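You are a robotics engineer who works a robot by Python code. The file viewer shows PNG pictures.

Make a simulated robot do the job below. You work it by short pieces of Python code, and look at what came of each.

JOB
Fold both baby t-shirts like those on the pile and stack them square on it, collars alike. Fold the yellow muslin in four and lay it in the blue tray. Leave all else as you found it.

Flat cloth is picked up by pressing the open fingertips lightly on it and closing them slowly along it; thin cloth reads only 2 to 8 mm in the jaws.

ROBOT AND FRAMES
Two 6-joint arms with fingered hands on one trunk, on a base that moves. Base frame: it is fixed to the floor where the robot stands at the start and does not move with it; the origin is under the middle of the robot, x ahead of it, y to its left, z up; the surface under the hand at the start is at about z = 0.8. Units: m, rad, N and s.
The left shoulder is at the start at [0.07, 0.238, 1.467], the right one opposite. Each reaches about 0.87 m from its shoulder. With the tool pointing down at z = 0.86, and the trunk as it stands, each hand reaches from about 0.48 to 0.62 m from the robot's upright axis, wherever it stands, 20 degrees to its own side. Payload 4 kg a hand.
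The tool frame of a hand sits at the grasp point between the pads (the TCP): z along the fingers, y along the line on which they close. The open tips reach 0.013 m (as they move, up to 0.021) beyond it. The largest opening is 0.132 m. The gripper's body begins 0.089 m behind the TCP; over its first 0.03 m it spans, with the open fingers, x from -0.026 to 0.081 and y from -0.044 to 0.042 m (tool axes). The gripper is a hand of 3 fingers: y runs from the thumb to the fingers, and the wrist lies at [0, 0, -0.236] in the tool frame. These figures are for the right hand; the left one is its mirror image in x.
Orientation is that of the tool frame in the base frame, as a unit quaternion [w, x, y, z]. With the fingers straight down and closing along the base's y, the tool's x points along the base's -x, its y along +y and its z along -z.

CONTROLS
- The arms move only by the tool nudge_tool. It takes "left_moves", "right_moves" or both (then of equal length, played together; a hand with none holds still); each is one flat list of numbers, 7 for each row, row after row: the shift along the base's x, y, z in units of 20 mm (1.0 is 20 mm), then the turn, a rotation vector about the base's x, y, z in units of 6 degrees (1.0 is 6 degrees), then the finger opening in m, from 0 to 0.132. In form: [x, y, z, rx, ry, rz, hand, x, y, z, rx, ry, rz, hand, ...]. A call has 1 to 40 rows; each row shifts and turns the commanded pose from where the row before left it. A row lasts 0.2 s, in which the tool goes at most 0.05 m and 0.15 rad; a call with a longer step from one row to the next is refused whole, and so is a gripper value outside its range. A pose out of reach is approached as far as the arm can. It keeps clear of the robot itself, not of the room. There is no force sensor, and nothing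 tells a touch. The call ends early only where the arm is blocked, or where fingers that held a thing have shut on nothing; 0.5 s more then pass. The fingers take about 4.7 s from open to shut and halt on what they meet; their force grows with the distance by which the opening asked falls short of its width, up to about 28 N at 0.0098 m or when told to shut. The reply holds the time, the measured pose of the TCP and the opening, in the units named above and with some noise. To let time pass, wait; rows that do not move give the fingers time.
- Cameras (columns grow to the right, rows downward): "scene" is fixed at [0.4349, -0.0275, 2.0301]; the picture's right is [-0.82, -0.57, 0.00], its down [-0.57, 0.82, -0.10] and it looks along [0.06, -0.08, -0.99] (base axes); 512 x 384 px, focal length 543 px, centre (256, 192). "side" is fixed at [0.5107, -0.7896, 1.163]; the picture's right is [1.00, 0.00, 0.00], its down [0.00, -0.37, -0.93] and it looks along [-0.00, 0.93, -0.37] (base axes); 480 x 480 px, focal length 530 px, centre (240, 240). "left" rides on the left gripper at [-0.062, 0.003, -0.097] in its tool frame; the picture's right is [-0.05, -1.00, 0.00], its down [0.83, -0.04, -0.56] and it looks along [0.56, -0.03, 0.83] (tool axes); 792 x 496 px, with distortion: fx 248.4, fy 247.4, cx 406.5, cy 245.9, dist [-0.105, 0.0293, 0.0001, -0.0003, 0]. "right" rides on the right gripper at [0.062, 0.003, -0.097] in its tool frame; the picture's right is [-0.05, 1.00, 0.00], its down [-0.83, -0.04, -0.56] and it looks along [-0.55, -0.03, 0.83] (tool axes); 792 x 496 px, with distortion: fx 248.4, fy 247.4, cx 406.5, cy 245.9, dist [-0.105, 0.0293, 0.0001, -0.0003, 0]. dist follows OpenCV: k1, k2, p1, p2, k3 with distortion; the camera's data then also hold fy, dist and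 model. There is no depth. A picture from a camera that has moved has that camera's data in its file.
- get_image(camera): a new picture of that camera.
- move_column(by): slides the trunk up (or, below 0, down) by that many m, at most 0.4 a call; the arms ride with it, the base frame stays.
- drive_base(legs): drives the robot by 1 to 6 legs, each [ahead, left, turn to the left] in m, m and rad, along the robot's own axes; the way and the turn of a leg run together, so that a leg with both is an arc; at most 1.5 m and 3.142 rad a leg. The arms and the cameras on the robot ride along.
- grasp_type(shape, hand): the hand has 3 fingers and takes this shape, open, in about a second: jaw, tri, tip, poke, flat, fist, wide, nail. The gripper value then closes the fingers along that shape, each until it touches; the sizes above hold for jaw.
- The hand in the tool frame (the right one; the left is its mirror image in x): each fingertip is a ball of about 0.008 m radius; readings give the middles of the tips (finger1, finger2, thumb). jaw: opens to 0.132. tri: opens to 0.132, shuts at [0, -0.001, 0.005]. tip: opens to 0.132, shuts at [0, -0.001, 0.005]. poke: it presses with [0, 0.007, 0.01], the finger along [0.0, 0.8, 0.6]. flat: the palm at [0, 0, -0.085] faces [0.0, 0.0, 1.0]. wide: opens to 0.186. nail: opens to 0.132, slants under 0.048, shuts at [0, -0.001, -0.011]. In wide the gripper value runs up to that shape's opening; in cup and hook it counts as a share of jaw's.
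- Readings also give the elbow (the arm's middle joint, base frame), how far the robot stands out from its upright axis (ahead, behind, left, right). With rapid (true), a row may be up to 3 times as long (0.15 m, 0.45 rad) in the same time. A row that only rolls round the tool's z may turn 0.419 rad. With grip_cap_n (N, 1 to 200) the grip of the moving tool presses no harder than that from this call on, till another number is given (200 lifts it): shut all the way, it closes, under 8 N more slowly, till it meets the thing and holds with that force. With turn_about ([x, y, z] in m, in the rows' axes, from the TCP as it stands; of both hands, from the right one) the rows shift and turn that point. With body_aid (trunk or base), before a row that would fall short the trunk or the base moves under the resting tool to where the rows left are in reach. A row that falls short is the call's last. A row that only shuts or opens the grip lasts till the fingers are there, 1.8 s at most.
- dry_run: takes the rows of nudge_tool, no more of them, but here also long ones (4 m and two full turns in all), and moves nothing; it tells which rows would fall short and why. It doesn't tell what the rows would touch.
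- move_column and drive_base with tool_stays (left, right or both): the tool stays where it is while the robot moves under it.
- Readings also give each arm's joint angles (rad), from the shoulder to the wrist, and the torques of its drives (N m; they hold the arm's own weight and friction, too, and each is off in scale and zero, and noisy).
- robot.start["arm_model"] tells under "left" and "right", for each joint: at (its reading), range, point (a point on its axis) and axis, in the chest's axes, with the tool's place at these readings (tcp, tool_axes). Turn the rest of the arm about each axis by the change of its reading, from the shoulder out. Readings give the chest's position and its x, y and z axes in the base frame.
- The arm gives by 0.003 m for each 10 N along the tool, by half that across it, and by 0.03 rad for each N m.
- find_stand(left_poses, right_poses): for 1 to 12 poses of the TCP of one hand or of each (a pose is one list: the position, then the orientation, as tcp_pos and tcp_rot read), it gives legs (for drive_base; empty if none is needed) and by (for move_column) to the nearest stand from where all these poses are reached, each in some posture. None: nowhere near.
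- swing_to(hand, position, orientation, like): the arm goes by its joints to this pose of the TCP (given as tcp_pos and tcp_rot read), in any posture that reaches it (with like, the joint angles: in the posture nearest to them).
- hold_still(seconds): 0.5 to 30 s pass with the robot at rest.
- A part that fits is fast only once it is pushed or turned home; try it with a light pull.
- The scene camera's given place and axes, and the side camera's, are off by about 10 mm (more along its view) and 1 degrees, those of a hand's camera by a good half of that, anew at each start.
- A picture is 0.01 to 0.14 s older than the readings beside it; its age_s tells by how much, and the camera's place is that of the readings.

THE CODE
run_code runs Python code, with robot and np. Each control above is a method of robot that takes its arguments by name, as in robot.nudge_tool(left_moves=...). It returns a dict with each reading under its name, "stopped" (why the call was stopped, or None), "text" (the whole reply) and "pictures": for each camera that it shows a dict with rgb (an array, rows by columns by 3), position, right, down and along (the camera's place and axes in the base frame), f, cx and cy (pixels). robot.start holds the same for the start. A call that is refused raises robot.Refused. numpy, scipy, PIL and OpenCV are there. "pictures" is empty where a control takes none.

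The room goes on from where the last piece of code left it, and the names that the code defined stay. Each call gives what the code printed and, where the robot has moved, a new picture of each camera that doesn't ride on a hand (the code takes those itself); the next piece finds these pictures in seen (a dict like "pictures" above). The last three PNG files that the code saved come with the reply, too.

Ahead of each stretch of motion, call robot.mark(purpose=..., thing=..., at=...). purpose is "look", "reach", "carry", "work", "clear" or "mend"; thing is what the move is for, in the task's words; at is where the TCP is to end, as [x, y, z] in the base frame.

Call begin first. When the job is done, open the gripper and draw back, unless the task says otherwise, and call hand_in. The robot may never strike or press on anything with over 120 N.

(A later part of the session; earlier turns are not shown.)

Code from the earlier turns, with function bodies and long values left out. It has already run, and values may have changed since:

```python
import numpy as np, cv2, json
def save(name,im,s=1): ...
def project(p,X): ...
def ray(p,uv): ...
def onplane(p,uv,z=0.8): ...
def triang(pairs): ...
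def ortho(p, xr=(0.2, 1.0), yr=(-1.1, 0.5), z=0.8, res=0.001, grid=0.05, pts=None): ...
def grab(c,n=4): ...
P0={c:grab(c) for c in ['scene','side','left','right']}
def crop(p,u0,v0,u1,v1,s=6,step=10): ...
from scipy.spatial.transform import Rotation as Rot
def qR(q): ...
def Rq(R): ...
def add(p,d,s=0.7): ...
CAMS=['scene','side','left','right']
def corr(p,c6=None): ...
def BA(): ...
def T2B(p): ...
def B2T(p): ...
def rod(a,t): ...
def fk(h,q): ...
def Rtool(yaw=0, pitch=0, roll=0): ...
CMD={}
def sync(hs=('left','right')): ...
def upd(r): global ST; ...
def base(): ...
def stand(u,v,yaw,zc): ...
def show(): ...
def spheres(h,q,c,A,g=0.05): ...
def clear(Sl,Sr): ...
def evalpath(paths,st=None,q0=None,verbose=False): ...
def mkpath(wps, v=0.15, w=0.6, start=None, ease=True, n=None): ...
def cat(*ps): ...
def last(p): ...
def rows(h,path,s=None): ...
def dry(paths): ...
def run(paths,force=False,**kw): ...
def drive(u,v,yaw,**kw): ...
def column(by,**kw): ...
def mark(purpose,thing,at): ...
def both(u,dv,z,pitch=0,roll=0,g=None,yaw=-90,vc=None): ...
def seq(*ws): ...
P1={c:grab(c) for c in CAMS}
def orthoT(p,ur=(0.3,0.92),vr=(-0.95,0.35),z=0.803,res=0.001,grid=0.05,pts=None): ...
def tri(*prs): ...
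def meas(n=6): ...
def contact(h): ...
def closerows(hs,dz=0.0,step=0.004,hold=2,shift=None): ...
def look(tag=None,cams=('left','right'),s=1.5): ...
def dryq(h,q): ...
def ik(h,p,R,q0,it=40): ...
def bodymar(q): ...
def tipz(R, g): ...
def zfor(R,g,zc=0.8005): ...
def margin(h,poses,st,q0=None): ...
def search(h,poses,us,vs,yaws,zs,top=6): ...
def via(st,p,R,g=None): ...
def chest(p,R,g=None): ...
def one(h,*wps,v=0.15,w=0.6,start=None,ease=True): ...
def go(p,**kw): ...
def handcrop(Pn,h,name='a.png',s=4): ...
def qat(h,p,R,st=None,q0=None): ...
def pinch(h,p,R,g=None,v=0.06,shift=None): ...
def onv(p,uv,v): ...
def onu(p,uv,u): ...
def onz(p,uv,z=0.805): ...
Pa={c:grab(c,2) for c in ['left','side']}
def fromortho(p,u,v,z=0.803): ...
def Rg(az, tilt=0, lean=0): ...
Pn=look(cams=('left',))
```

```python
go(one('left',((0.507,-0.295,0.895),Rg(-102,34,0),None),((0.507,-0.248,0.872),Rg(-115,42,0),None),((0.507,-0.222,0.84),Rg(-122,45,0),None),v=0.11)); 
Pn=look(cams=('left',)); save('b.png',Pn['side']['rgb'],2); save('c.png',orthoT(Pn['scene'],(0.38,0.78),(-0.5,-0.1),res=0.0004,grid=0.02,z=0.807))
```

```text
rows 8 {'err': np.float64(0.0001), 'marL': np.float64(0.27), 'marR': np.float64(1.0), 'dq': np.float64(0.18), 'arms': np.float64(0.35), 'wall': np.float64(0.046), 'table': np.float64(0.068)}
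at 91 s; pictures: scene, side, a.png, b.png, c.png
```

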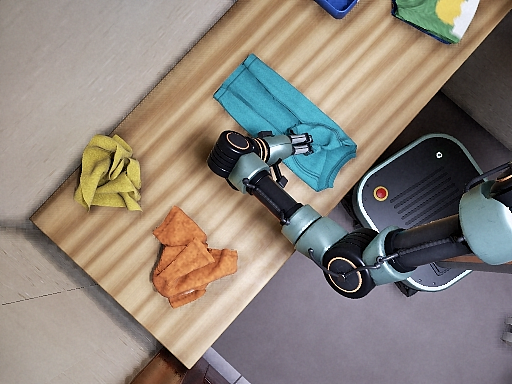

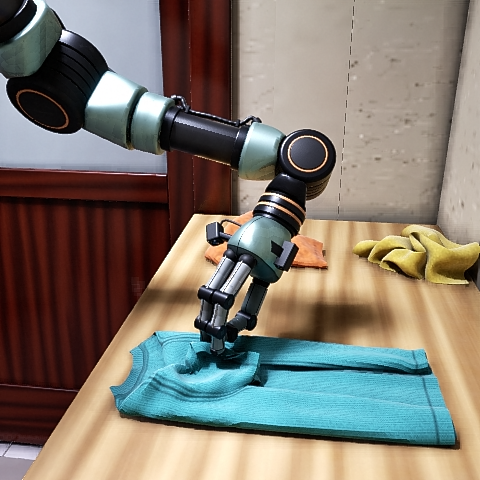

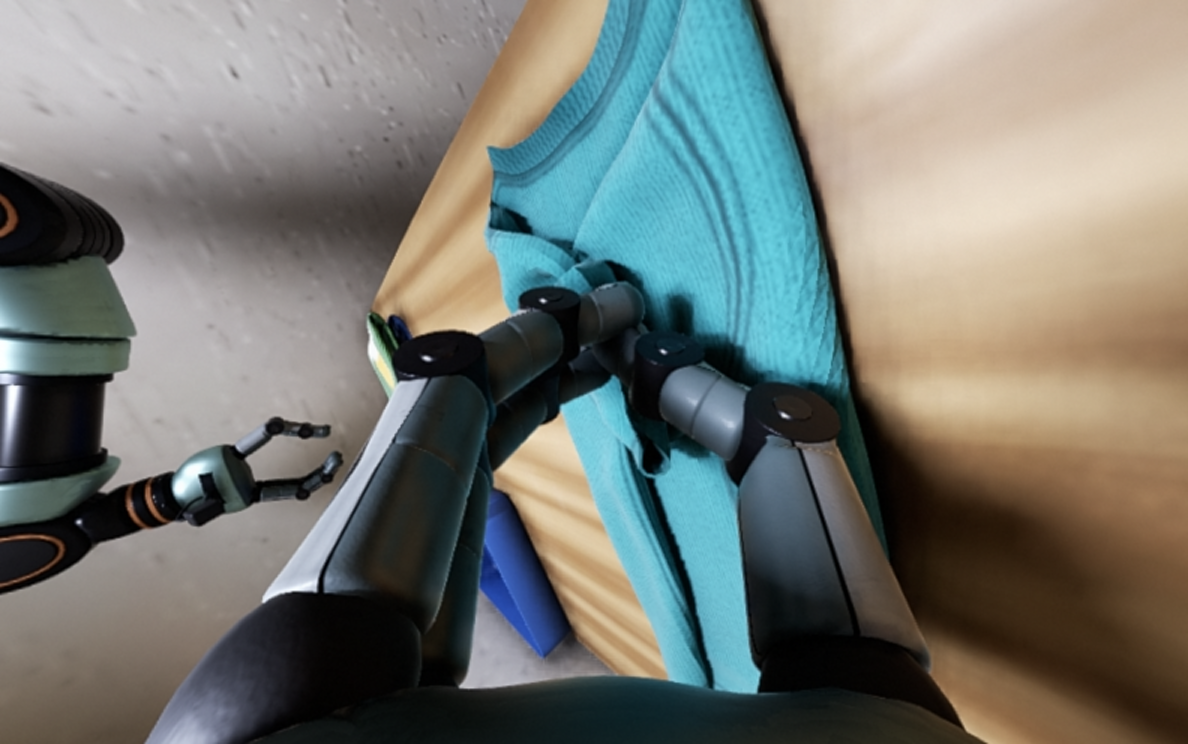

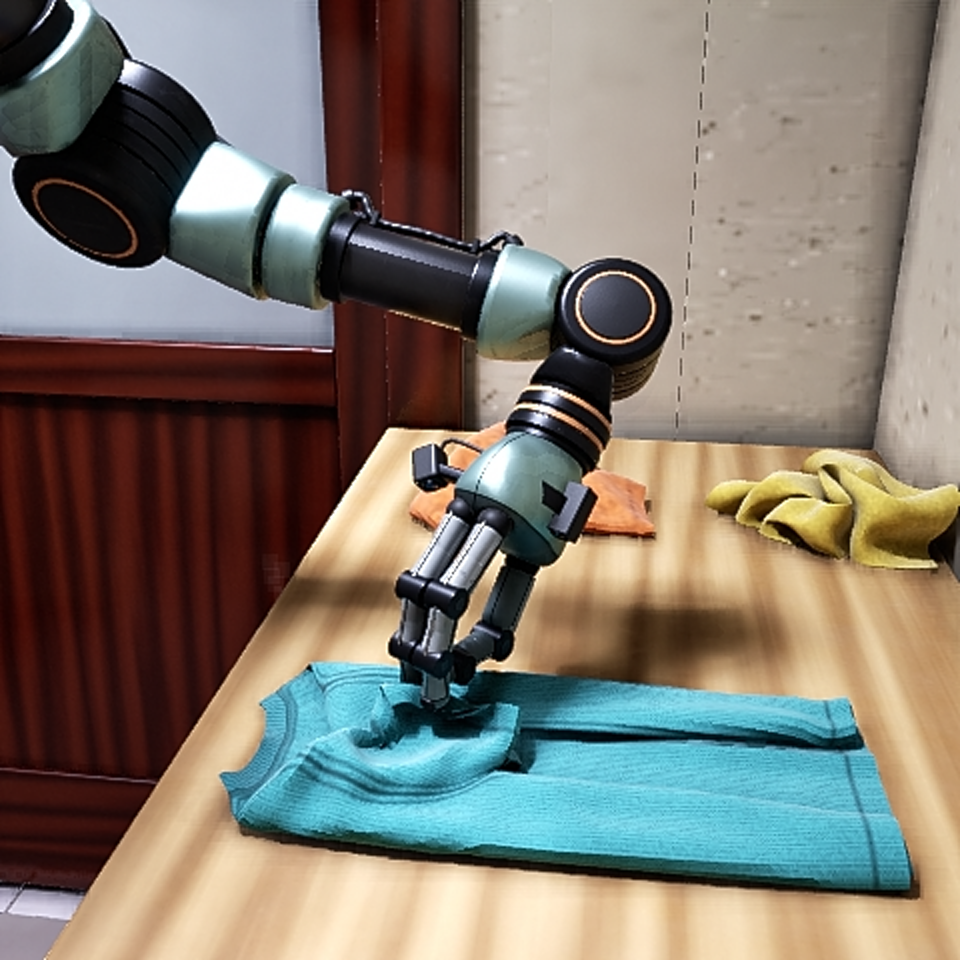

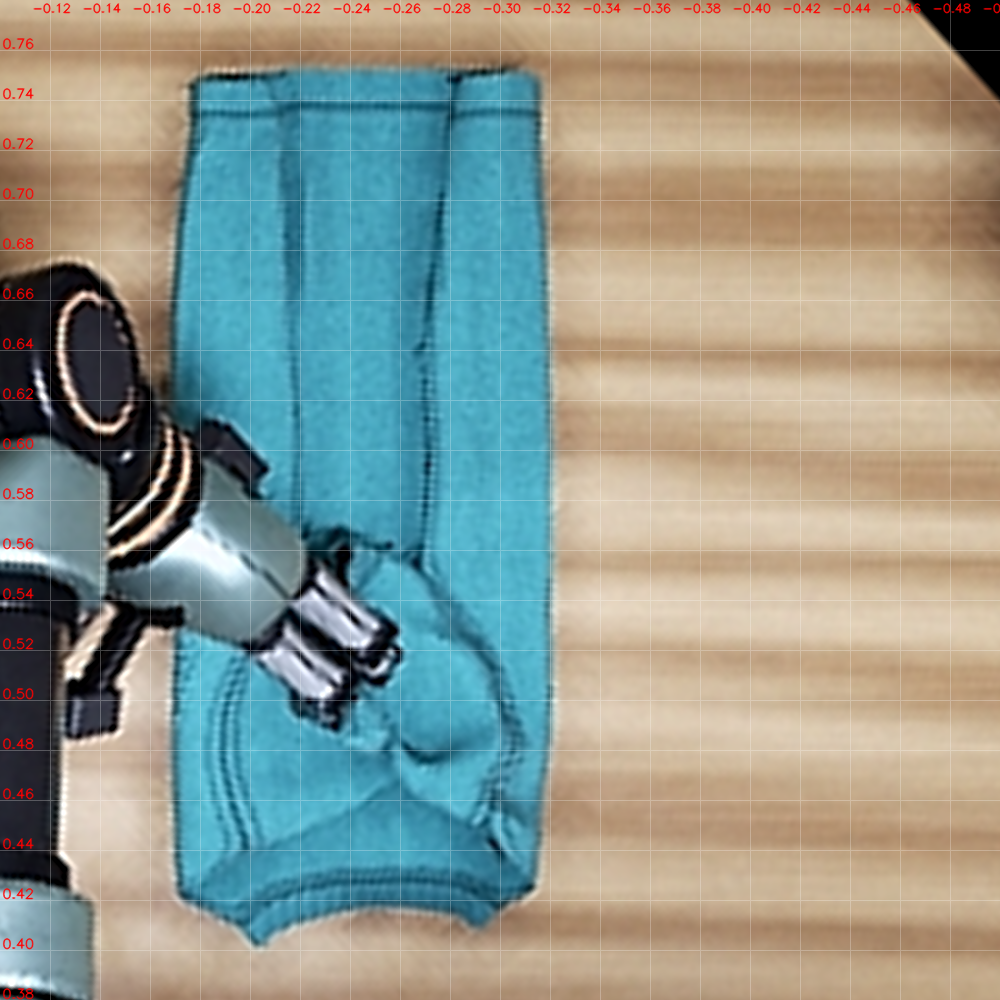

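```python
mark('clear','teal baby t-shirt',[0.505,-0.18,0.875])
a=one('left',((0.503,-0.209,0.84),None,None),v=0.06)
b=one('left',((0.504,-0.204,0.845),None,0.018),((0.505,-0.185,0.878),Rg(-112,38,0),0.022),v=0.1,start=last(a))
go(cat(a,b)); show()
Pn=look(); save('b.png',Pn['side']['rgb'],2); save('c.png',orthoT(Pn['scene'],(0.38,0.78),(-0.5,-0.1),res=0.0004,grid=0.02,z=0.807))
```

```text
rows 9 {'err': np.float64(0.0001), 'marL': np.float64(0.27), 'marR': np.float64(1.0), 'dq': np.float64(0.14), 'arms': np.float64(0.35), 'wall': np.float64(0.047), 'table': np.float64(0.068)}
t 93.7 chest [ 0.082 -0.474  1.35 ] yaw -15.1 travel [-0.796, 0.144] out [0.59, 0.27, 0.59, 0.3]
left [ 0.5063 -0.1862  0.8769] err [ 1.3 -1.2 -1.1] rot err 0.004 w 0.0216 tips [[-0.0126, 0.0185, 0.0051], [0.0114, 0.0187, 0.0053], [0.0002, -0.0199, 0.0031]] 
   q [-0.239, 0.951, 0.0, 1.532, 1.62, -1.459, -1.85] tau [4.68, 16.54, -0.13, 2.54, 0.58, -0.22, -0.02]
right [ 0.5484 -0.7764  0.9388] err [ 0.3  0.1 -1. ] rot err 0.000 w 0.0279 tips [[0.0125, 0.0221, 0.0059], [-0.0121, 0.0217, 0.0061], [-0.0003, -0.0238, 0.0039]] 
   q [0.368, -0.145, 0.0, 1.648, -0.058, -1.929, 0.031] tau [12.34, -1.87, -0.39, 5.81, 0.09, 0.07, 0.1]
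at 94 s; pictures: scene, side, a.png, b.png, c.png
```

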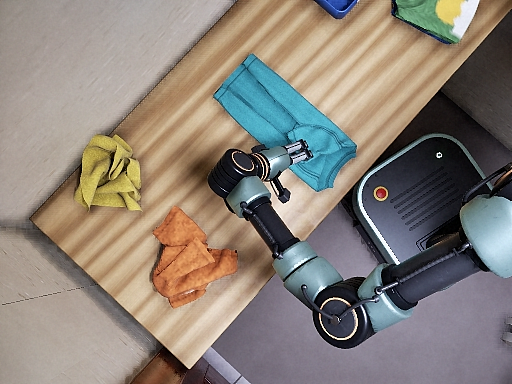

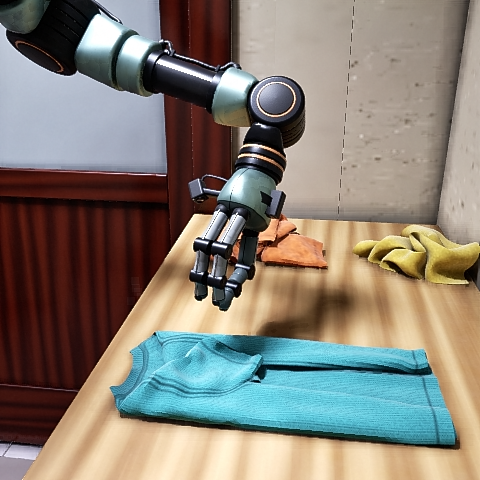

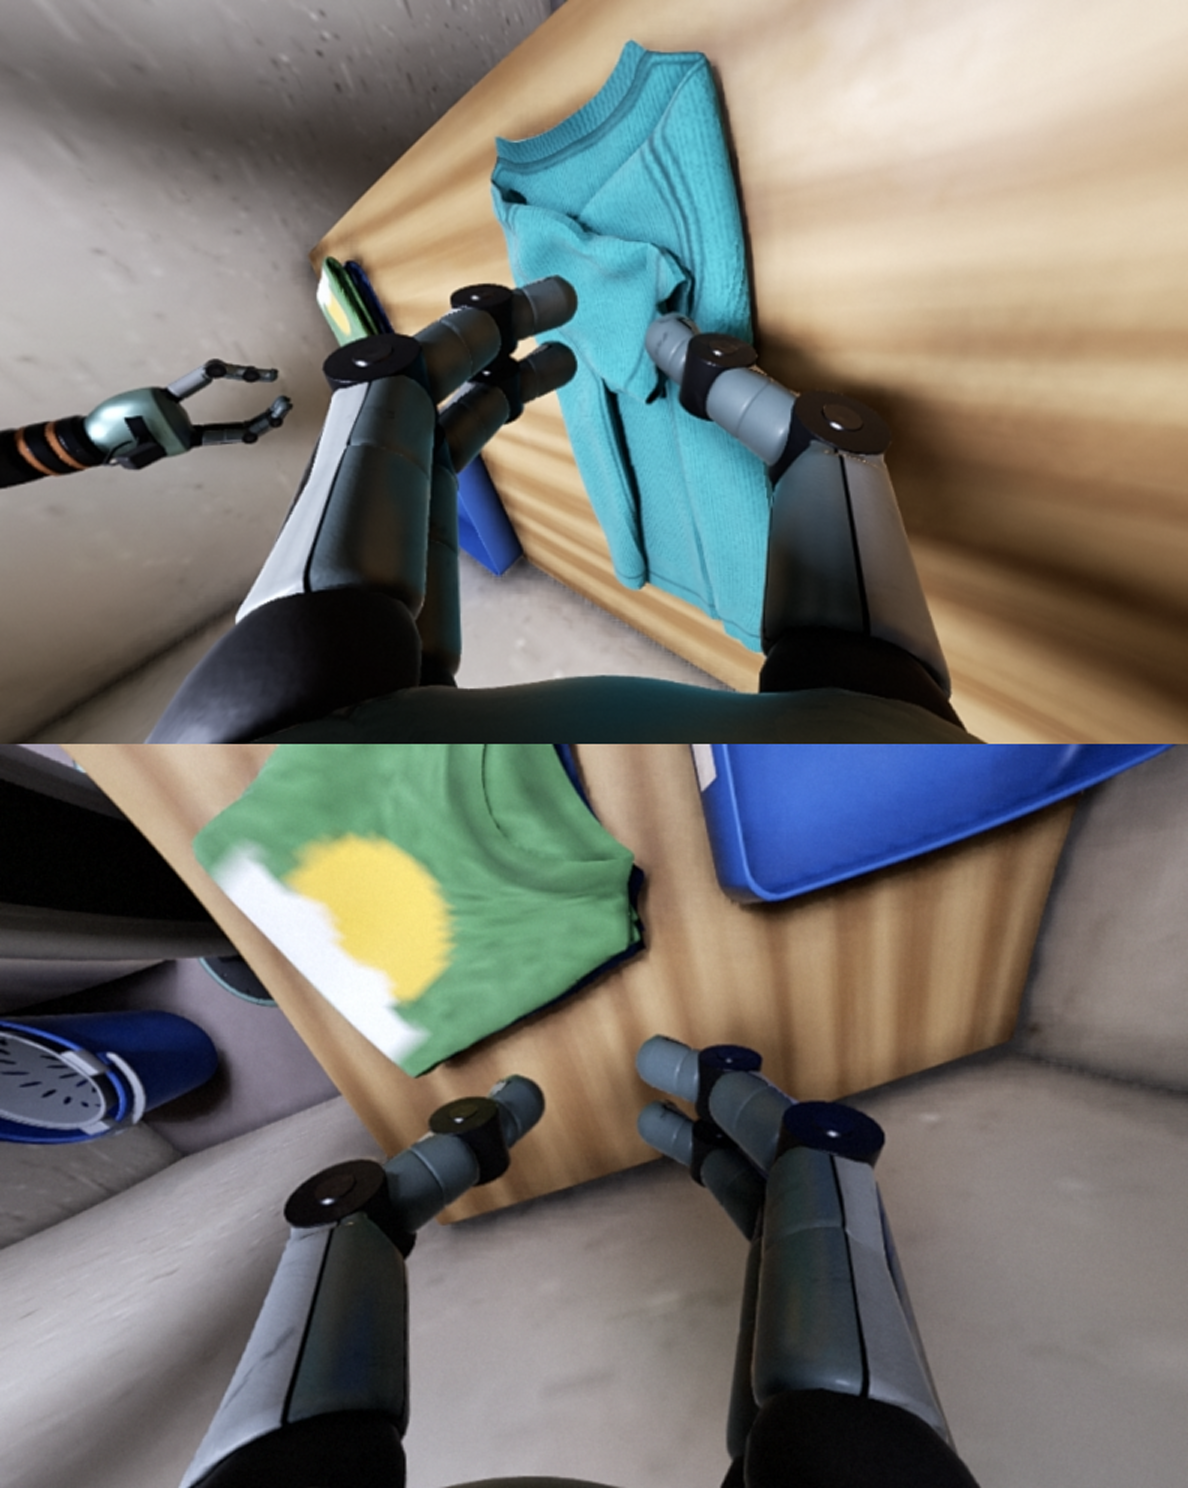

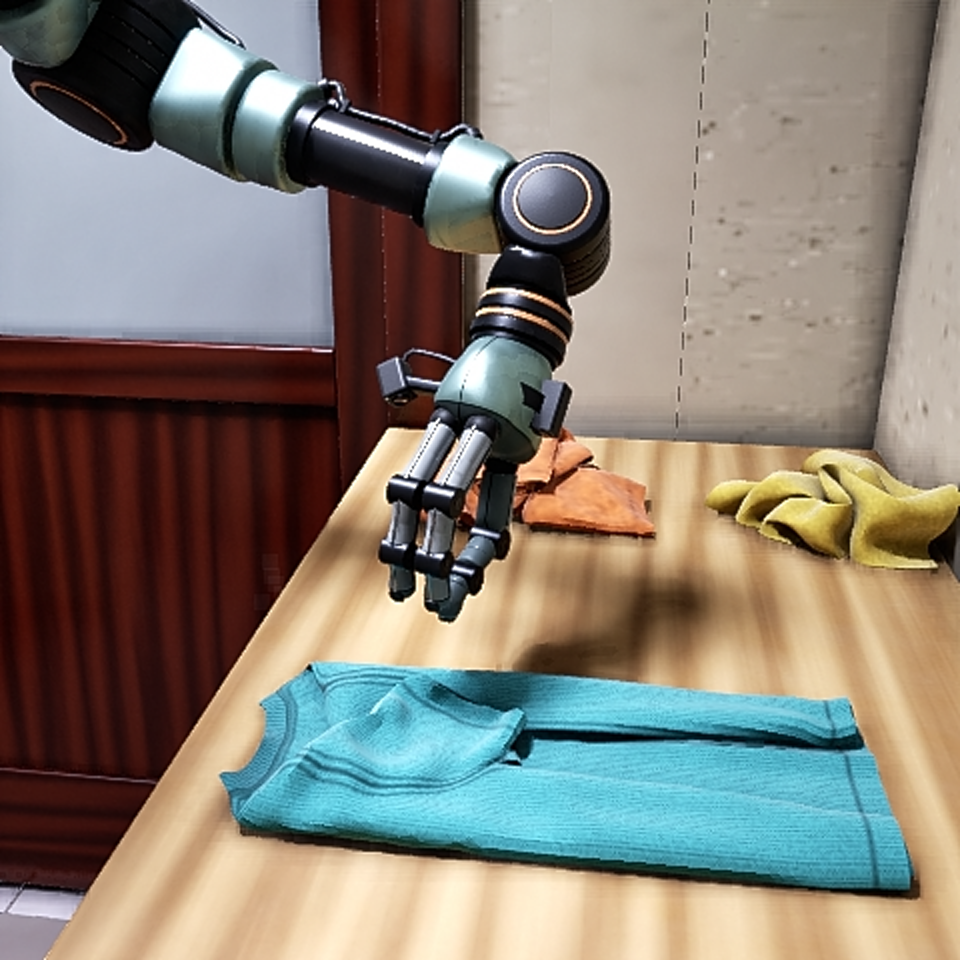

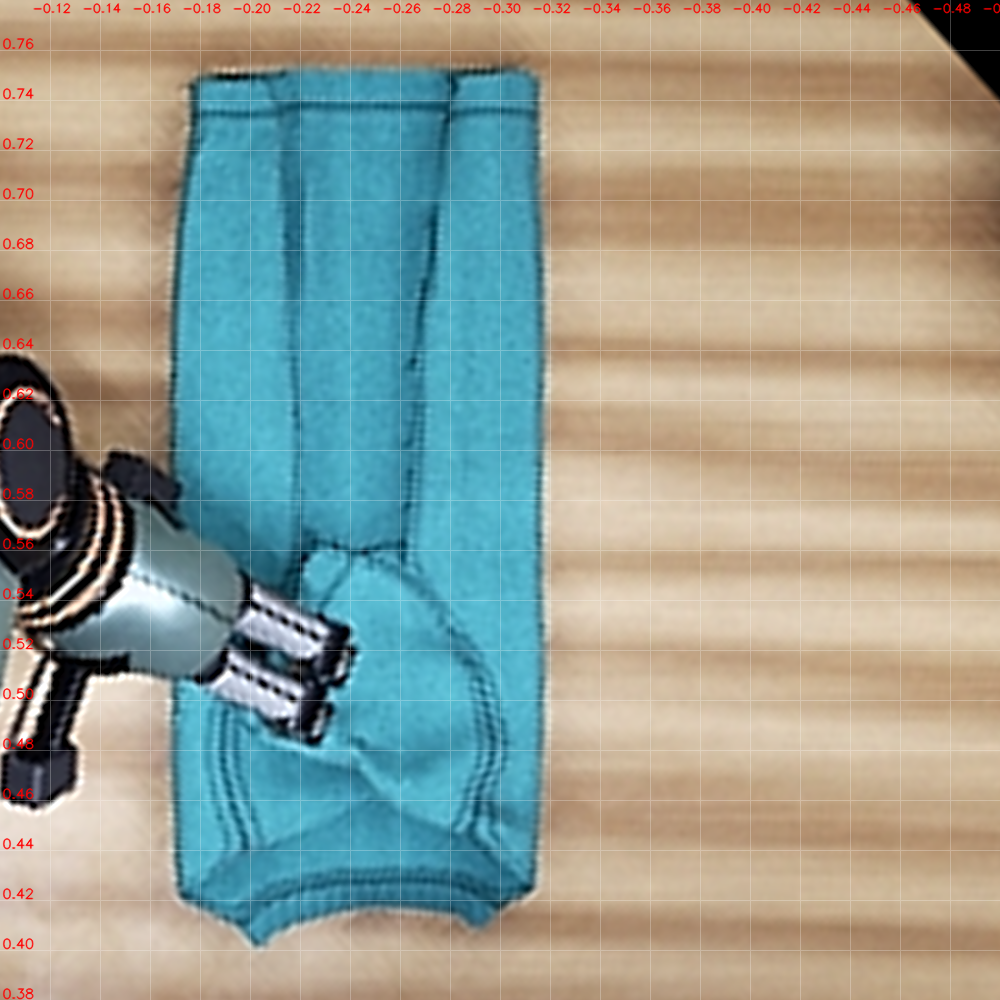

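```python
def Rs(h,tilt,spin=0,pitch=0,yaw=0):
    s=1 if h=='left' else -1
    return Rot.from_euler('z',yaw,degrees=True).as_matrix()@Rot.from_euler('y',-pitch,degrees=True).as_matrix()@Rg(-90*s,tilt)@Rot.from_euler('z',-s*spin,degrees=True).as_matrix()
def sides(u,vc,dv,z,tilt,spin=0,pitch=0,g=None,yaw=0):
    Rz=Rot.from_euler('z',yaw,degrees=True).as_matrix()
    return {h:(np.array([u,vc,z])+Rz@[0,s*dv,0],Rs(h,tilt,spin,pitch,yaw),g) for h,s in(('left',1),('right',-1))}
qs={'left':np.array([0.4,-0.1,0,1.2,0.3,-1.6,-1.5]),'right':np.array([0.4,-0.1,0,1.2,0.3,-1.6,-1.5])}
for ub,zc in [(-0.08,1.35),(-0.08,1.39),(-0.06,1.35)]:
    for tilt in [18,22,26]:
        print(ub,zc,tilt,evalpath(seq(sides(0.445,-0.244,0.062,0.82,tilt,g=0.022)),stand(ub,-0.244,0,zc),qs)[0])
for zc in [1.35,1.39]:
    print(evalpath(seq(sides(0.49,-0.244,0.066,0.905,40,60,g=0)),stand(-0.08,-0.244,0,zc),qs)[0])
    for pit in [0,10,20]:
        print(zc,pit,evalpath(seq(sides(0.68,-0.244,0.066,0.905,45,120,pit,g=0),sides(0.725,-0.244,0.066,0.84,40,180,pit,g=0)),stand(0.11,-0.244,0,zc),qs))
save('a.png',crop(P0['left'],320,210,560,470,5,20))
```

```text
-0.08 1.35 18 {'err': np.float64(0.0001), 'marL': np.float64(-0.06), 'marR': np.float64(-0.05), 'dq': np.float64(0.0), 'arms': np.float64(0.065), 'wall': np.float64(0.271), 'table': np.float64(0.07)}
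-0.08 1.35 22 {'err': np.float64(0.0), 'marL': np.float64(-0.02), 'marR': np.float64(-0.02), 'dq': np.float64(0.0), 'arms': np.float64(0.067), 'wall': np.float64(0.271), 'table': np.float64(0.067)}
-0.08 1.35 26 {'err': np.float64(0.0), 'marL': np.float64(0.01), 'marR': np.float64(0.01), 'dq': np.float64(0.0), 'arms': np.float64(0.067), 'wall': np.float64(0.271), 'table': np.float64(0.065)}
-0.08 1.39 18 {'err': np.float64(0.0), 'marL': np.float64(-0.03), 'marR': np.float64(-0.03), 'dq': np.float64(0.0), 'arms': np.float64(0.065), 'wall': np.float64(0.271), 'table': np.float64(0.07)}
-0.08 1.39 22 {'err': np.float64(0.0002), 'marL': np.float64(0.0), 'marR': np.float64(0.0), 'dq': np.float64(0.0), 'arms': np.float64(0.067), 'wall': np.float64(0.271), 'table': np.float64(0.068)}
-0.08 1.39 26 {'err': np.float64(0.0002), 'marL': np.float64(0.03), 'marR': np.float64(0.04), 'dq': np.float64(0.0), 'arms': np.float64(0.068), 'wall': np.float64(0.271), 'table': np.float64(0.065)}
-0.06 1.35 18 {'err': np.float64(0.0002), 'marL': np.float64(-0.09), 'marR': np.float64(-0.09), 'dq': np.float64(0.0), 'arms': np.float64(0.064), 'wall': np.float64(0.271), 'table': np.float64(0.07)}
-0.06 1.35 22 {'err': np.float64(0.0001), 'marL': np.float64(-0.06), 'marR': np.float64(-0.05), 'dq': np.float64(0.0), 'arms': np.float64(0.067), 'wall': np.float64(0.271), 'table': np.float64(0.067)}
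-0.06 1.35 26 {'err': np.float64(0.0), 'marL': np.float64(-0.02), 'marR': np.float64(-0.02), 'dq': np.float64(0.0), 'arms': np.float64(0.067), 'wall': np.float64(0.271), 'table': np.float64(0.065)}
{'err': np.float64(0.0), 'marL': np.float64(0.18), 'marR': np.float64(0.18), 'dq': np.float64(0.0), 'arms': np.float64(0.086), 'wall': np.float64(0.271), 'table': np.float64(0.138)}
1.35 0 ({'err': np.float64(0.0001), 'marL': np.float64(0.21), 'marR': np.float64(0.21), 'dq': np.float64(0.78), 'arms': np.float64(0.095), 'wall': np.float64(0.06), 'table': np.float64(0.073)}, {'left': array([ 0.85926122, -0.03206954,  0.        ,  0.33345454,  0.71608344,
       -1.26565858,  1.34628906]), 'right': array([ 0.86056977, -0.03062948,  0.        ,  0.3299646 ,  0.7182141 ,
       -1.26483086,  1.34352168])})
1.35 10 ({'err': np.float64(0.0001), 'marL': np.float64(0.17), 'marR': np.float64(0.17), 'dq': np.float64(0.88), 'arms': np.float64(0.095), 'wall': np.float64(0.075), 'table': np.float64(0.072)}, {'left': array([ 0.61236843, -0.03549807,  0.        ,  0.76962595,  0.70034856,
       -1.2801121 ,  1.35281087]), 'right': array([ 0.61256538, -0.03389856,  0.        ,  0.76849058,  0.7027343 ,
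       -1.27996806,  1.3511963 ])})
1.35 20 ({'err': np.float64(0.0), 'marL': np.float64(0.14), 'marR': np.float64(0.14), 'dq': np.float64(0.91), 'arms': np.float64(0.095), 'wall': np.float64(0.092), 'table': np.float64(0.069)}, {'left': array([ 0.47637255, -0.03839993,  0.        ,  0.96388925,  0.718717  ,
       -1.19657282,  1.26725994]), 'right': array([ 0.47657222, -0.03667881,  0.        ,  0.96281994,  0.72148118,
       -1.19636958,  1.26581934])})
{'err': np.float64(0.0), 'marL': np.float64(0.18), 'marR': np.float64(0.19), 'dq': np.float64(0.0), 'arms': np.float64(0.086), 'wall': np.float64(0.271), 'table': np.float64(0.138)}
1.39 0 ({'err': np.float64(0.0206), 'marL': np.float64(0.22), 'marR': np.float64(0.22), 'dq': np.float64(0.89), 'arms': np.float64(0.098), 'wall': np.float64(0.08), 'table': np.float64(0.084)}, {'left': array([ 0.7559025 , -0.03120655,  0.        ,  0.43491   ,  0.69164702,
       -1.25124619,  1.35833052]), 'right': array([ 0.75552012, -0.02989188,  0.        ,  0.43491   ,  0.69334037,
       -1.25168953,  1.3568851 ])})
1.39 10 ({'err': np.float64(0.0001), 'marL': np.float64(0.17), 'marR': np.float64(0.18), 'dq': np.float64(0.81), 'arms': np.float64(0.095), 'wall': np.float64(0.075), 'table': np.float64(0.072)}, {'left': array([ 0.73296911, -0.03244869,  0.        ,  0.41981962,  0.76638007,
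       -1.10945499,  1.18782282]), 'right': array([ 0.73426703, -0.03104392,  0.        ,  0.41641523,  0.76908416,
       -1.10878647,  1.18493476])})
1.39 20 ({'err': np.float64(0.0001), 'marL': np.float64(0.14), 'marR': np.float64(0.14), 'dq': np.float64(0.87), 'arms': np.float64(0.095), 'wall': np.float64(0.092), 'table': np.float64(0.069)}, {'left': array([ 0.53732242, -0.03504638,  0.        ,  0.73374815,  0.77662668,
       -1.0726114 ,  1.13998351]), 'right': array([ 0.53785609, -0.03353354,  0.        ,  0.73199492,  0.77946026,
       -1.07243154,  1.13794557])})
at 94 s; pictures: a.png
```

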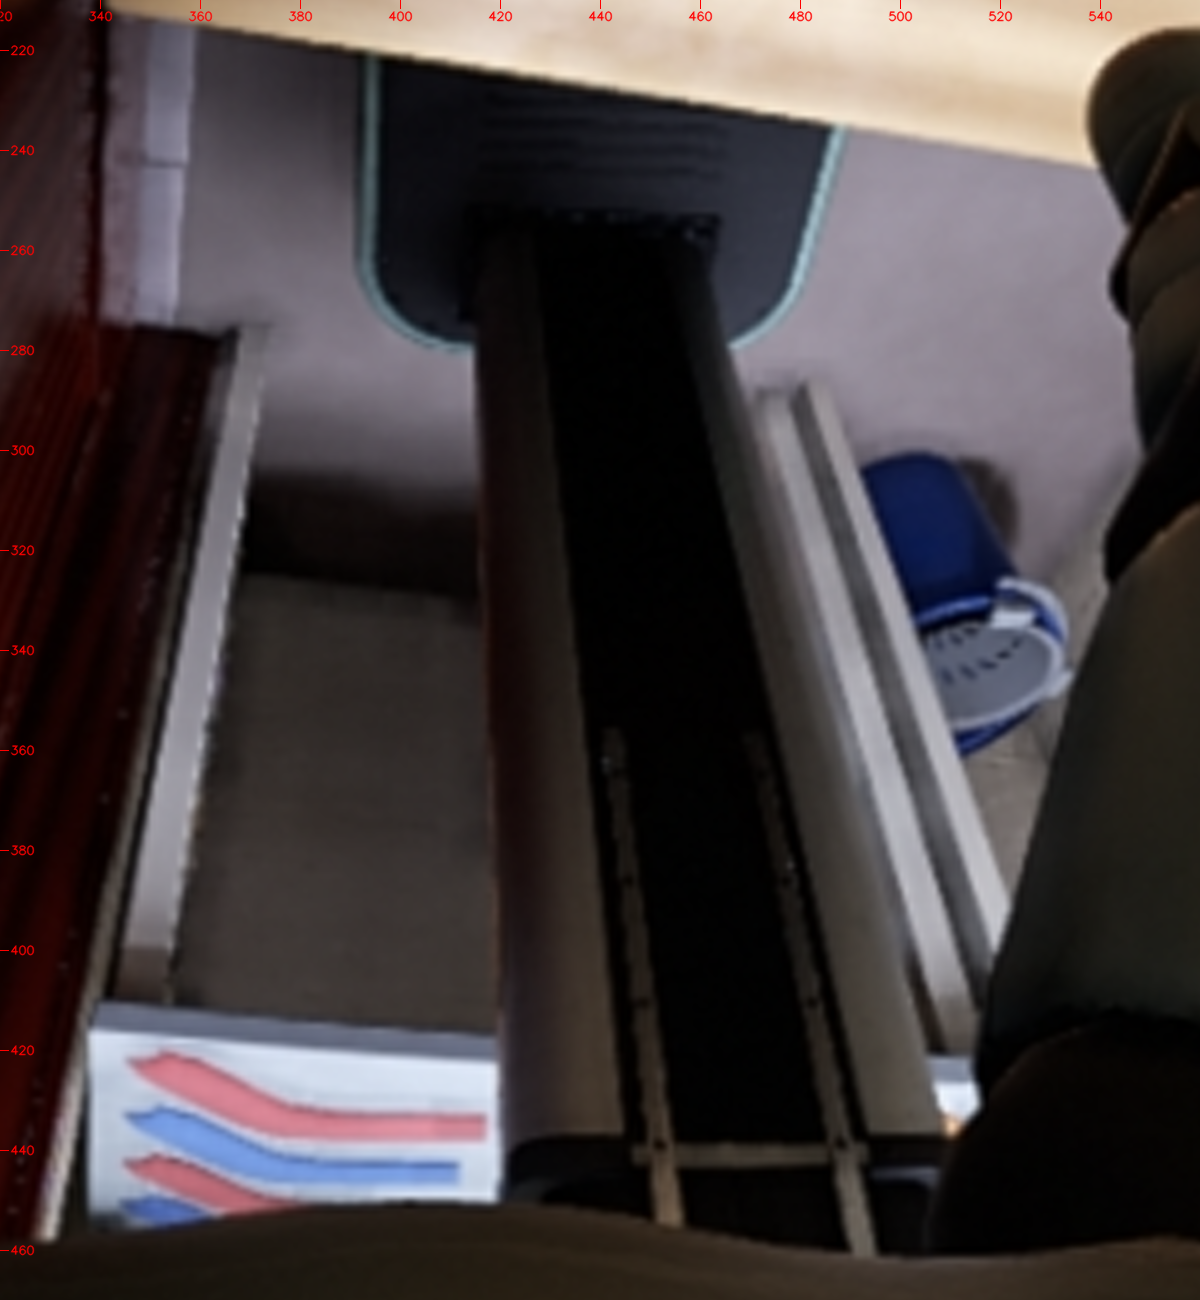

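```python
print(tri((P0['left'],(338,411)),(P1['left'],(296,423))), tri((P0['left'],(347,422)),(P1['left'],(301,433))),onz(P0['left'],(476,288),0),onz(P0['left'],(484,286),0))
stH=stand(-0.08,-0.244,0,1.39)
w=sides(0.445,-0.244,0.066,0.865,23,g=0.022)
w2={h:via(stH,*w[h]) for h in w}
p=mkpath({'left':[((0.53,-0.30,0.89),None,None),w2['left']],'right':[(None,None,None),w2['right']]},v=0.18)
print({h:np.round(w2[h][0],3) for h in w2}); print(evalpath(p)[0])
```

```text
(array([-0.4896,  0.3237,  0.7561]), array([0.0007, 0.0007])) (array([-0.4624,  0.2823,  0.8001]), array([0.0004, 0.0004])) [-0.4442 -0.3757  0.    ] [-0.4195 -0.4208  0.    ]
{'left': array([ 0.601, -0.546,  0.824]), 'right': array([ 0.567, -0.673,  0.824])}
{'err': np.float64(0.0002), 'marL': np.float64(-0.01), 'marR': np.float64(-0.01), 'dq': np.float64(0.12), 'arms': np.float64(0.075), 'wall': np.float64(0.034), 'table': np.float64(0.071)}
at 94 s; pictures: none, as the robot has not moved
```

```python
stH=stand(-0.08,-0.244,0,1.35)
w=sides(0.445,-0.244,0.085,0.915,27,g=0.022)
w2={h:via(stH,*w[h]) for h in w}
p=mkpath({h:[w2[h]] for h in w2},v=0.2,w=0.7); print({h:np.round(w2[h][0],3) for h in w2})
mark('reach','teal baby t-shirt',[0.445,-0.178,0.85])
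go(p); drive(-0.08,-0.244,0); show()
Pn=look(); save('b.png',Pn['side']['rgb'],2); save('c.png',np.hstack([orthoT(Pn[c],(0.38,0.58),(-0.35,-0.13),res=0.0004,grid=0.02,z=0.81) for c in ['left','right','scene']]))
```

```text
{'left': array([ 0.606, -0.527,  0.914]), 'right': array([ 0.562, -0.692,  0.914])}
rows 13 {'err': np.float64(0.0002), 'marL': np.float64(0.05), 'marR': np.float64(0.02), 'dq': np.float64(0.13), 'arms': np.float64(0.114), 'wall': np.float64(0.041), 'table': np.float64(0.115)}
t 100.1 chest [-0.082 -0.249  1.35 ] yaw 0.2 travel [-0.796, 0.144] out [0.57, 0.26, 0.3, 0.3]
left [ 0.4389 -0.1617  0.9126] err [0. 0. 0.] rot err 0.000 w 0.0218 tips [[-0.0117, 0.0198, 0.0049], [0.0114, 0.0187, 0.0053], [0.0002, -0.0199, 0.0031]] 
   q [0.368, -0.117, 0.0, 1.487, 0.38, -1.822, -1.433] tau [12.03, -2.82, -0.07, 4.19, 0.55, 0.09, 0.05]
right [ 0.4385 -0.3317  0.9136] err [0. 0. 0.] rot err 0.000 w 0.0216 tips [[0.012, 0.0189, 0.0053], [-0.0123, 0.019, 0.005], [0.0002, -0.0201, 0.0033]] 
   q [0.363, -0.122, 0.0, 1.499, 0.368, -1.826, -1.424] tau [12.52, -1.77, -0.59, 5.99, 0.52, 0.11, 0.08]
at 100 s; pictures: scene, side, a.png, b.png, c.png
```

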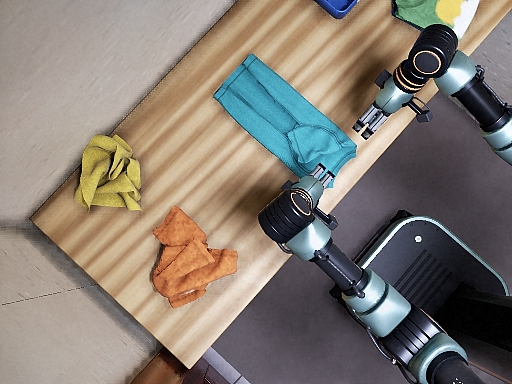

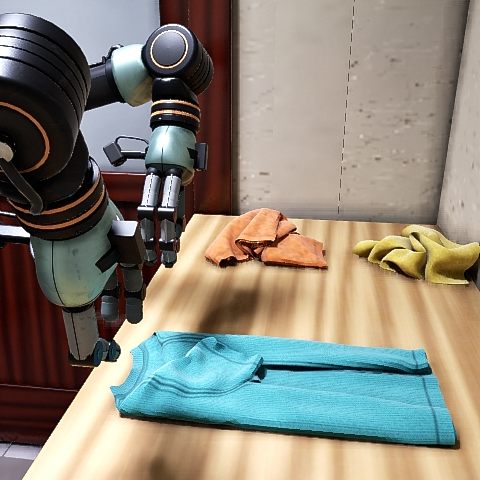

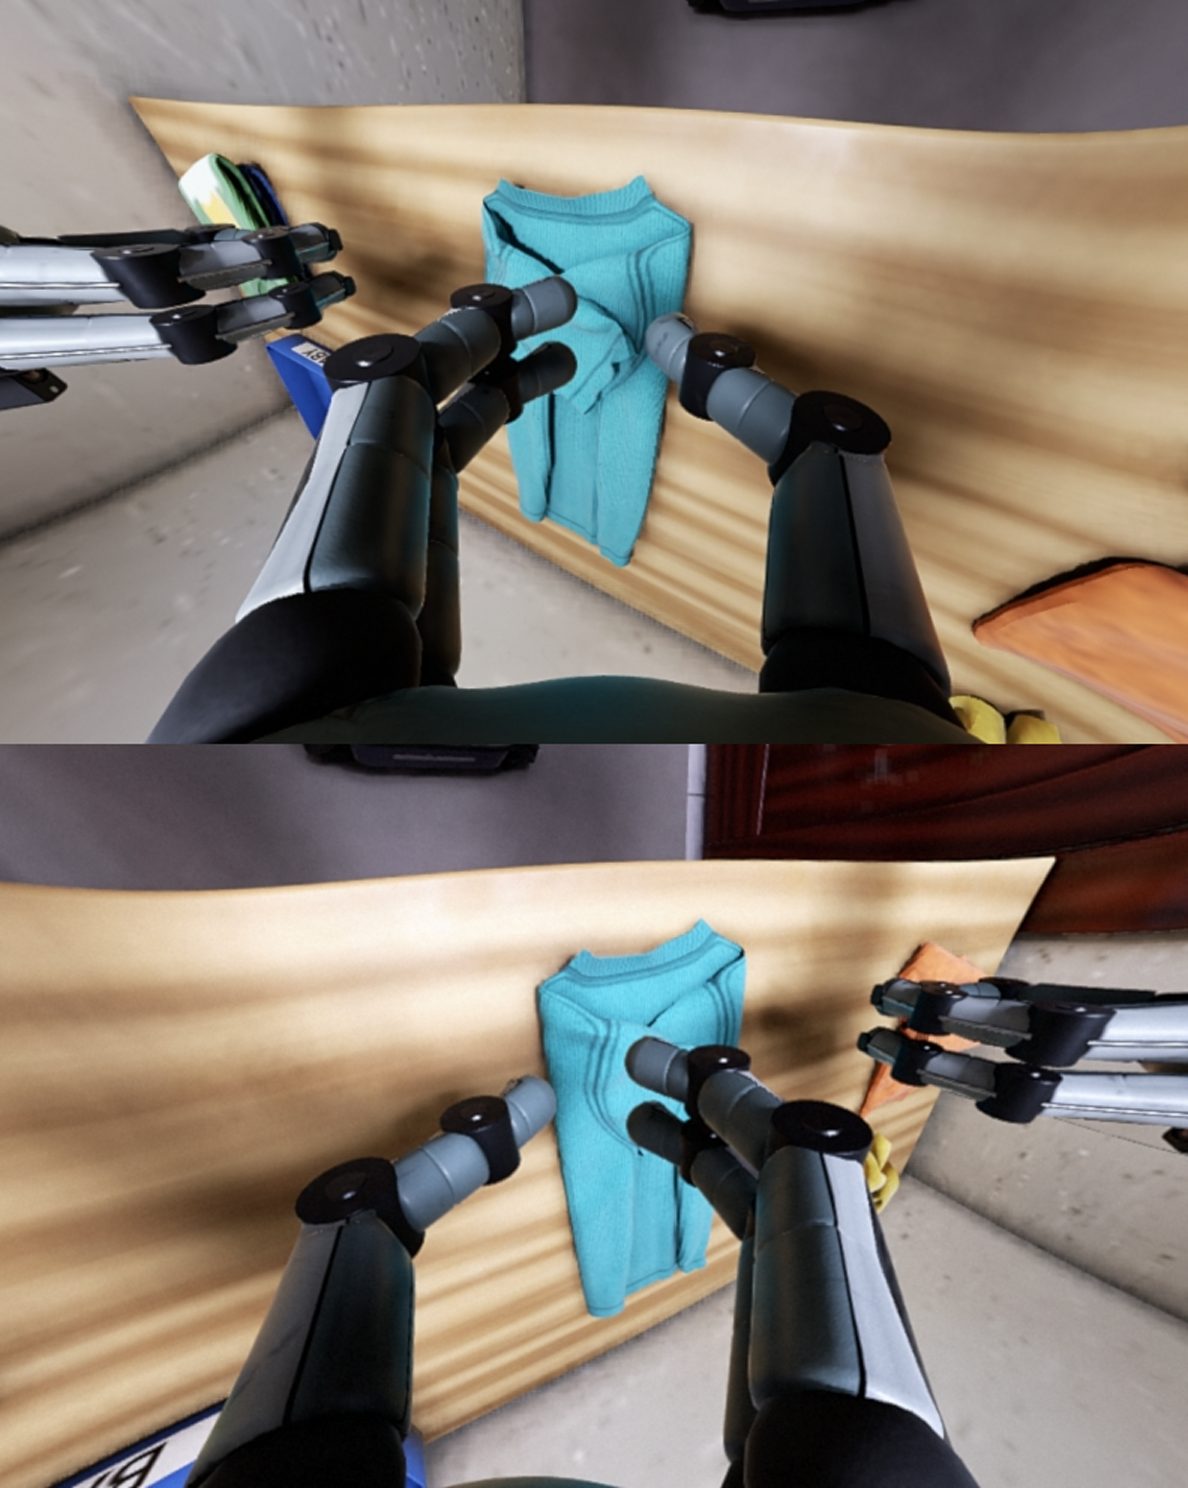

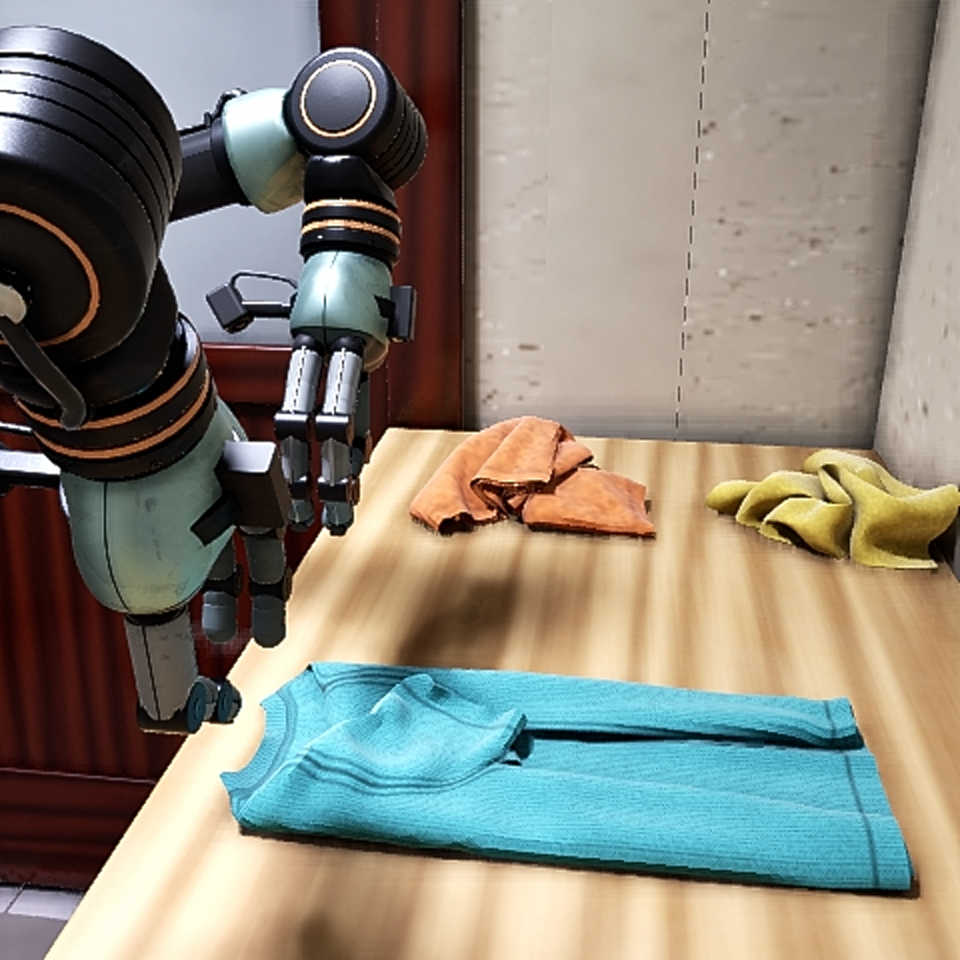

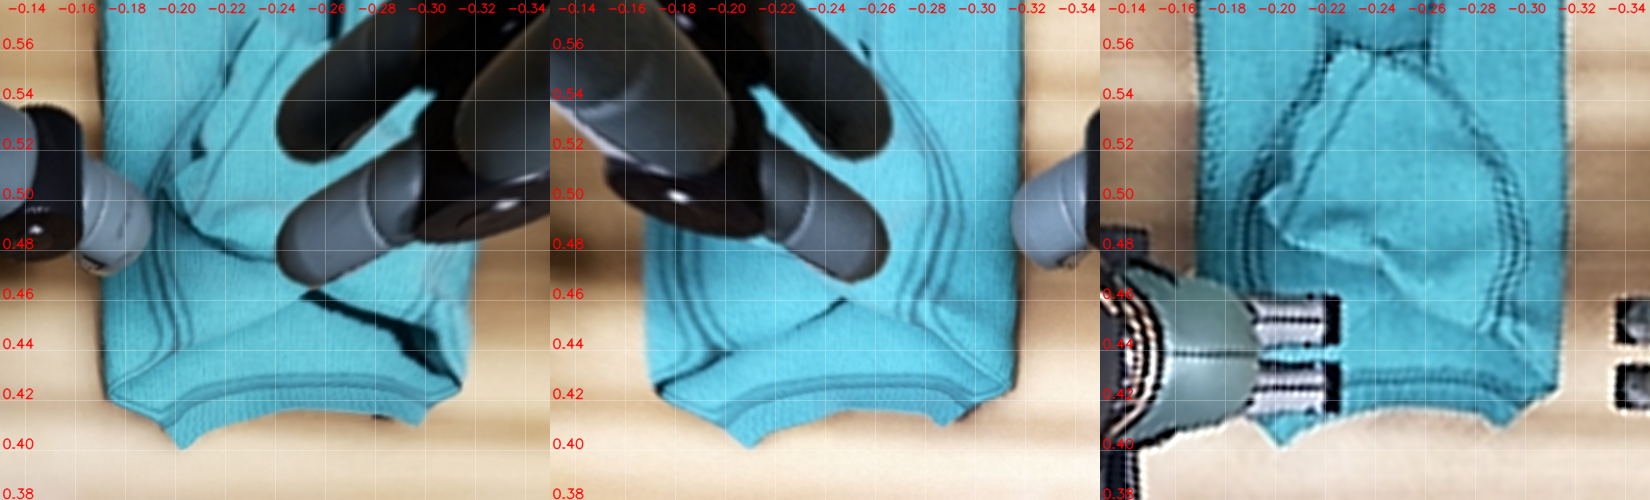

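```python
def tipsW(R,g): return np.array([[0.012,0.008+g/2,0.005],[-0.012,0.008+g/2,0.005],[0,-0.009-g/2,0.004]])@R.T
def closeon(hs,step=0.004,hold=2,shift=None,z0=None):
    # close while the lowest tip keeps its height
    out=closerows(hs,step=step,hold=hold,shift=shift)
    for h in hs:
        R=CMD[h][1]; b0=tipz(R,CMD[h][2]).min()
        out[h]=[(p+[0,0,b0-tipz(R,g).min()],R,g) for p,R,g in out[h]]
    return out
tl=21; g=0.022
zz=zfor(Rs('left',tl),g,0.8000); off=tipsW(Rs('left',tl),g)[2,1]; print(zz,off)
dv=0.0735+0.006-off; print(dv)
p=mkpath(seq(sides(0.45,-0.2435,dv+0.008,0.85,23,g=g),sides(0.452,-0.2435,dv,zz,tl,g=g)),v=0.08)
go(p); show()
Pa={c:grab(c,2) for c in ['left','right']}
go(closeon(['left','right'])); show()
Pn={c:grab(c,2) for c in CAMS}
save('a.png',np.vstack([np.hstack([crop(Q[h],260,90,560,300,3,20) for h in('left','right')]) for Q in(Pa,Pn)]))
```

```text
0.8189016806968948 0.017238136731762835
0.06226186326823717
right hand would fall short: row 7, 8 (row 7: the arm would meet the robot's body; short by 0.004 m and 0.0 rad; the last pose is in reach with the trunk moved by 0.05 m; with body_aid the robot looks for a place from which the rows are in reach)
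left fingertips at the last pose, as now bent (base frame): [[0.413, -0.251, 0.821], [0.437, -0.253, 0.821], [0.43, -0.216, 0.808]]
right fingertips at the last pose, as now bent (base frame): [[0.404, -0.335, 0.821], [0.428, -0.338, 0.821], [0.412, -0.373, 0.808]]
Traceback (most recent call last):
  File "code49", line 14, in <module>
    go(p); show()
    ~~^^^
  File "code27", line 5, in go
    if not t.startswith('every'): print(t); raise RuntimeError('dry')
                                            ^^^^^^^^^^^^^^^^^^^^^^^^^
RuntimeError: dry
at 100 s; pictures: scene, side
```

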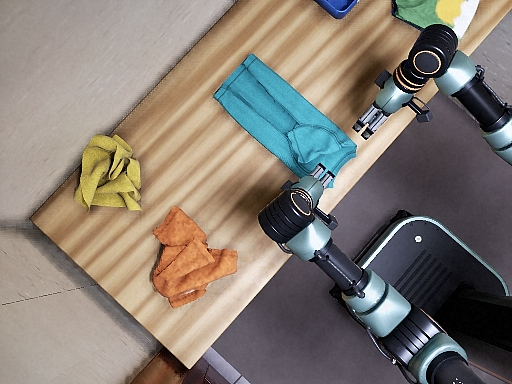

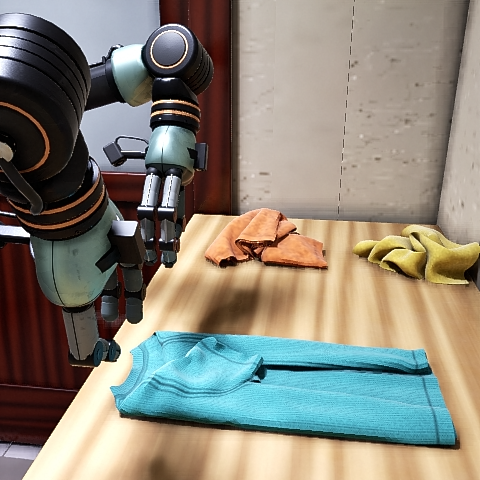

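```python
def edgepose(h,u,vedge,tl,g,gap=0.006,pitch=0,spin=0,zb=0.8000):
    s=1 if h=='left' else -1; R=Rs(h,tl,spin,pitch); T=tipsW(R,g); out=(s*T[:,1]).max()
    return (np.array([u,vedge+s*(gap-out),zfor(R,g,zb)]),R,g)
w={'left':edgepose('left',0.452,-0.170,21,0.022),'right':edgepose('right',0.452,-0.317,24,0.022)}
w0={h:(w[h][0]+[0,0.008*(1 if h=='left' else -1),0.03],Rs(h,25),0.022) for h in w}
p=mkpath(seq(w0,w),v=0.08)
go(p); show()
Pa={c:grab(c,2) for c in ['left','right']}
go(closeon(['left','right'])); show()
Pn={c:grab(c,2) for c in CAMS}
save('a.png',np.vstack([np.hstack([crop(Q[h],260,90,560,300,3,20) for h in('left','right')]) for Q in(Pa,Pn)]))
```

```text
rows 8 {'err': np.float64(0.0001), 'marL': np.float64(0.0), 'marR': np.float64(0.01), 'dq': np.float64(0.05), 'arms': np.float64(0.068), 'wall': np.float64(0.275), 'table': np.float64(0.066)}
t 102.1 chest [-0.083 -0.249  1.35 ] yaw 0.2 travel [-0.796, 0.144] out [0.58, 0.26, 0.3, 0.3]
left [ 0.4518 -0.1804  0.8206] err [-0.2  0.9  1.7] rot err 0.006 w 0.0221 tips [[-0.0117, 0.0198, 0.0049], [0.0114, 0.0187, 0.0053], [-0.0003, -0.0183, 0.0045]] 
   q [0.4, -0.183, 0.0, 1.164, 0.197, -1.538, -1.506] tau [10.86, -5.33, 0.0, 3.25, 0.27, 0.16, 0.03]
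right [ 0.4524 -0.3064  0.8213] err [ 0.4 -0.   1.5] rot err 0.006 w 0.0216 tips [[0.012, 0.0189, 0.0053], [-0.0123, 0.019, 0.005], [0.0004, -0.0196, 0.004]] 
   q [0.401, -0.175, 0.0, 1.152, 0.253, -1.527, -1.511] tau [11.7, -3.93, -0.17, 4.61, 0.3, -0.04, 0.08]
rows 8 {'err': np.float64(0.0001), 'marL': np.float64(0.0), 'marR': np.float64(0.02), 'dq': np.float64(0.0), 'arms': np.float64(0.072), 'wall': np.float64(0.275), 'table': np.float64(0.062)}
t 104.5 chest [-0.082 -0.249  1.35 ] yaw 0.2 travel [-0.796, 0.144] out [0.58, 0.26, 0.3, 0.3]
left [ 0.452  -0.1814  0.8155] err [-0.  -0.1  0.5] rot err 0.005 w 0.0067 tips [[-0.0122, 0.0067, 0.0029], [0.0123, 0.0068, 0.0033], [0.0001, -0.0052, -0.0005]] 
   q [0.401, -0.183, 0.0, 1.147, 0.199, -1.524, -1.508] tau [10.55, -3.58, -0.06, 3.62, 0.1, -0.07, 0.02]
right [ 0.4524 -0.3068  0.816 ] err [ 0.4 -0.4  0.7] rot err 0.005 w 0.0071 tips [[0.0125, 0.0048, 0.0022], [-0.0124, 0.007, 0.003], [0.0002, -0.0048, 0.0001]] 
   q [0.403, -0.171, 0.0, 1.134, 0.258, -1.513, -1.515] tau [12.19, -2.96, -0.43, 5.84, 0.28, -0.04, 0.08]
at 105 s; pictures: scene, side, a.png
```

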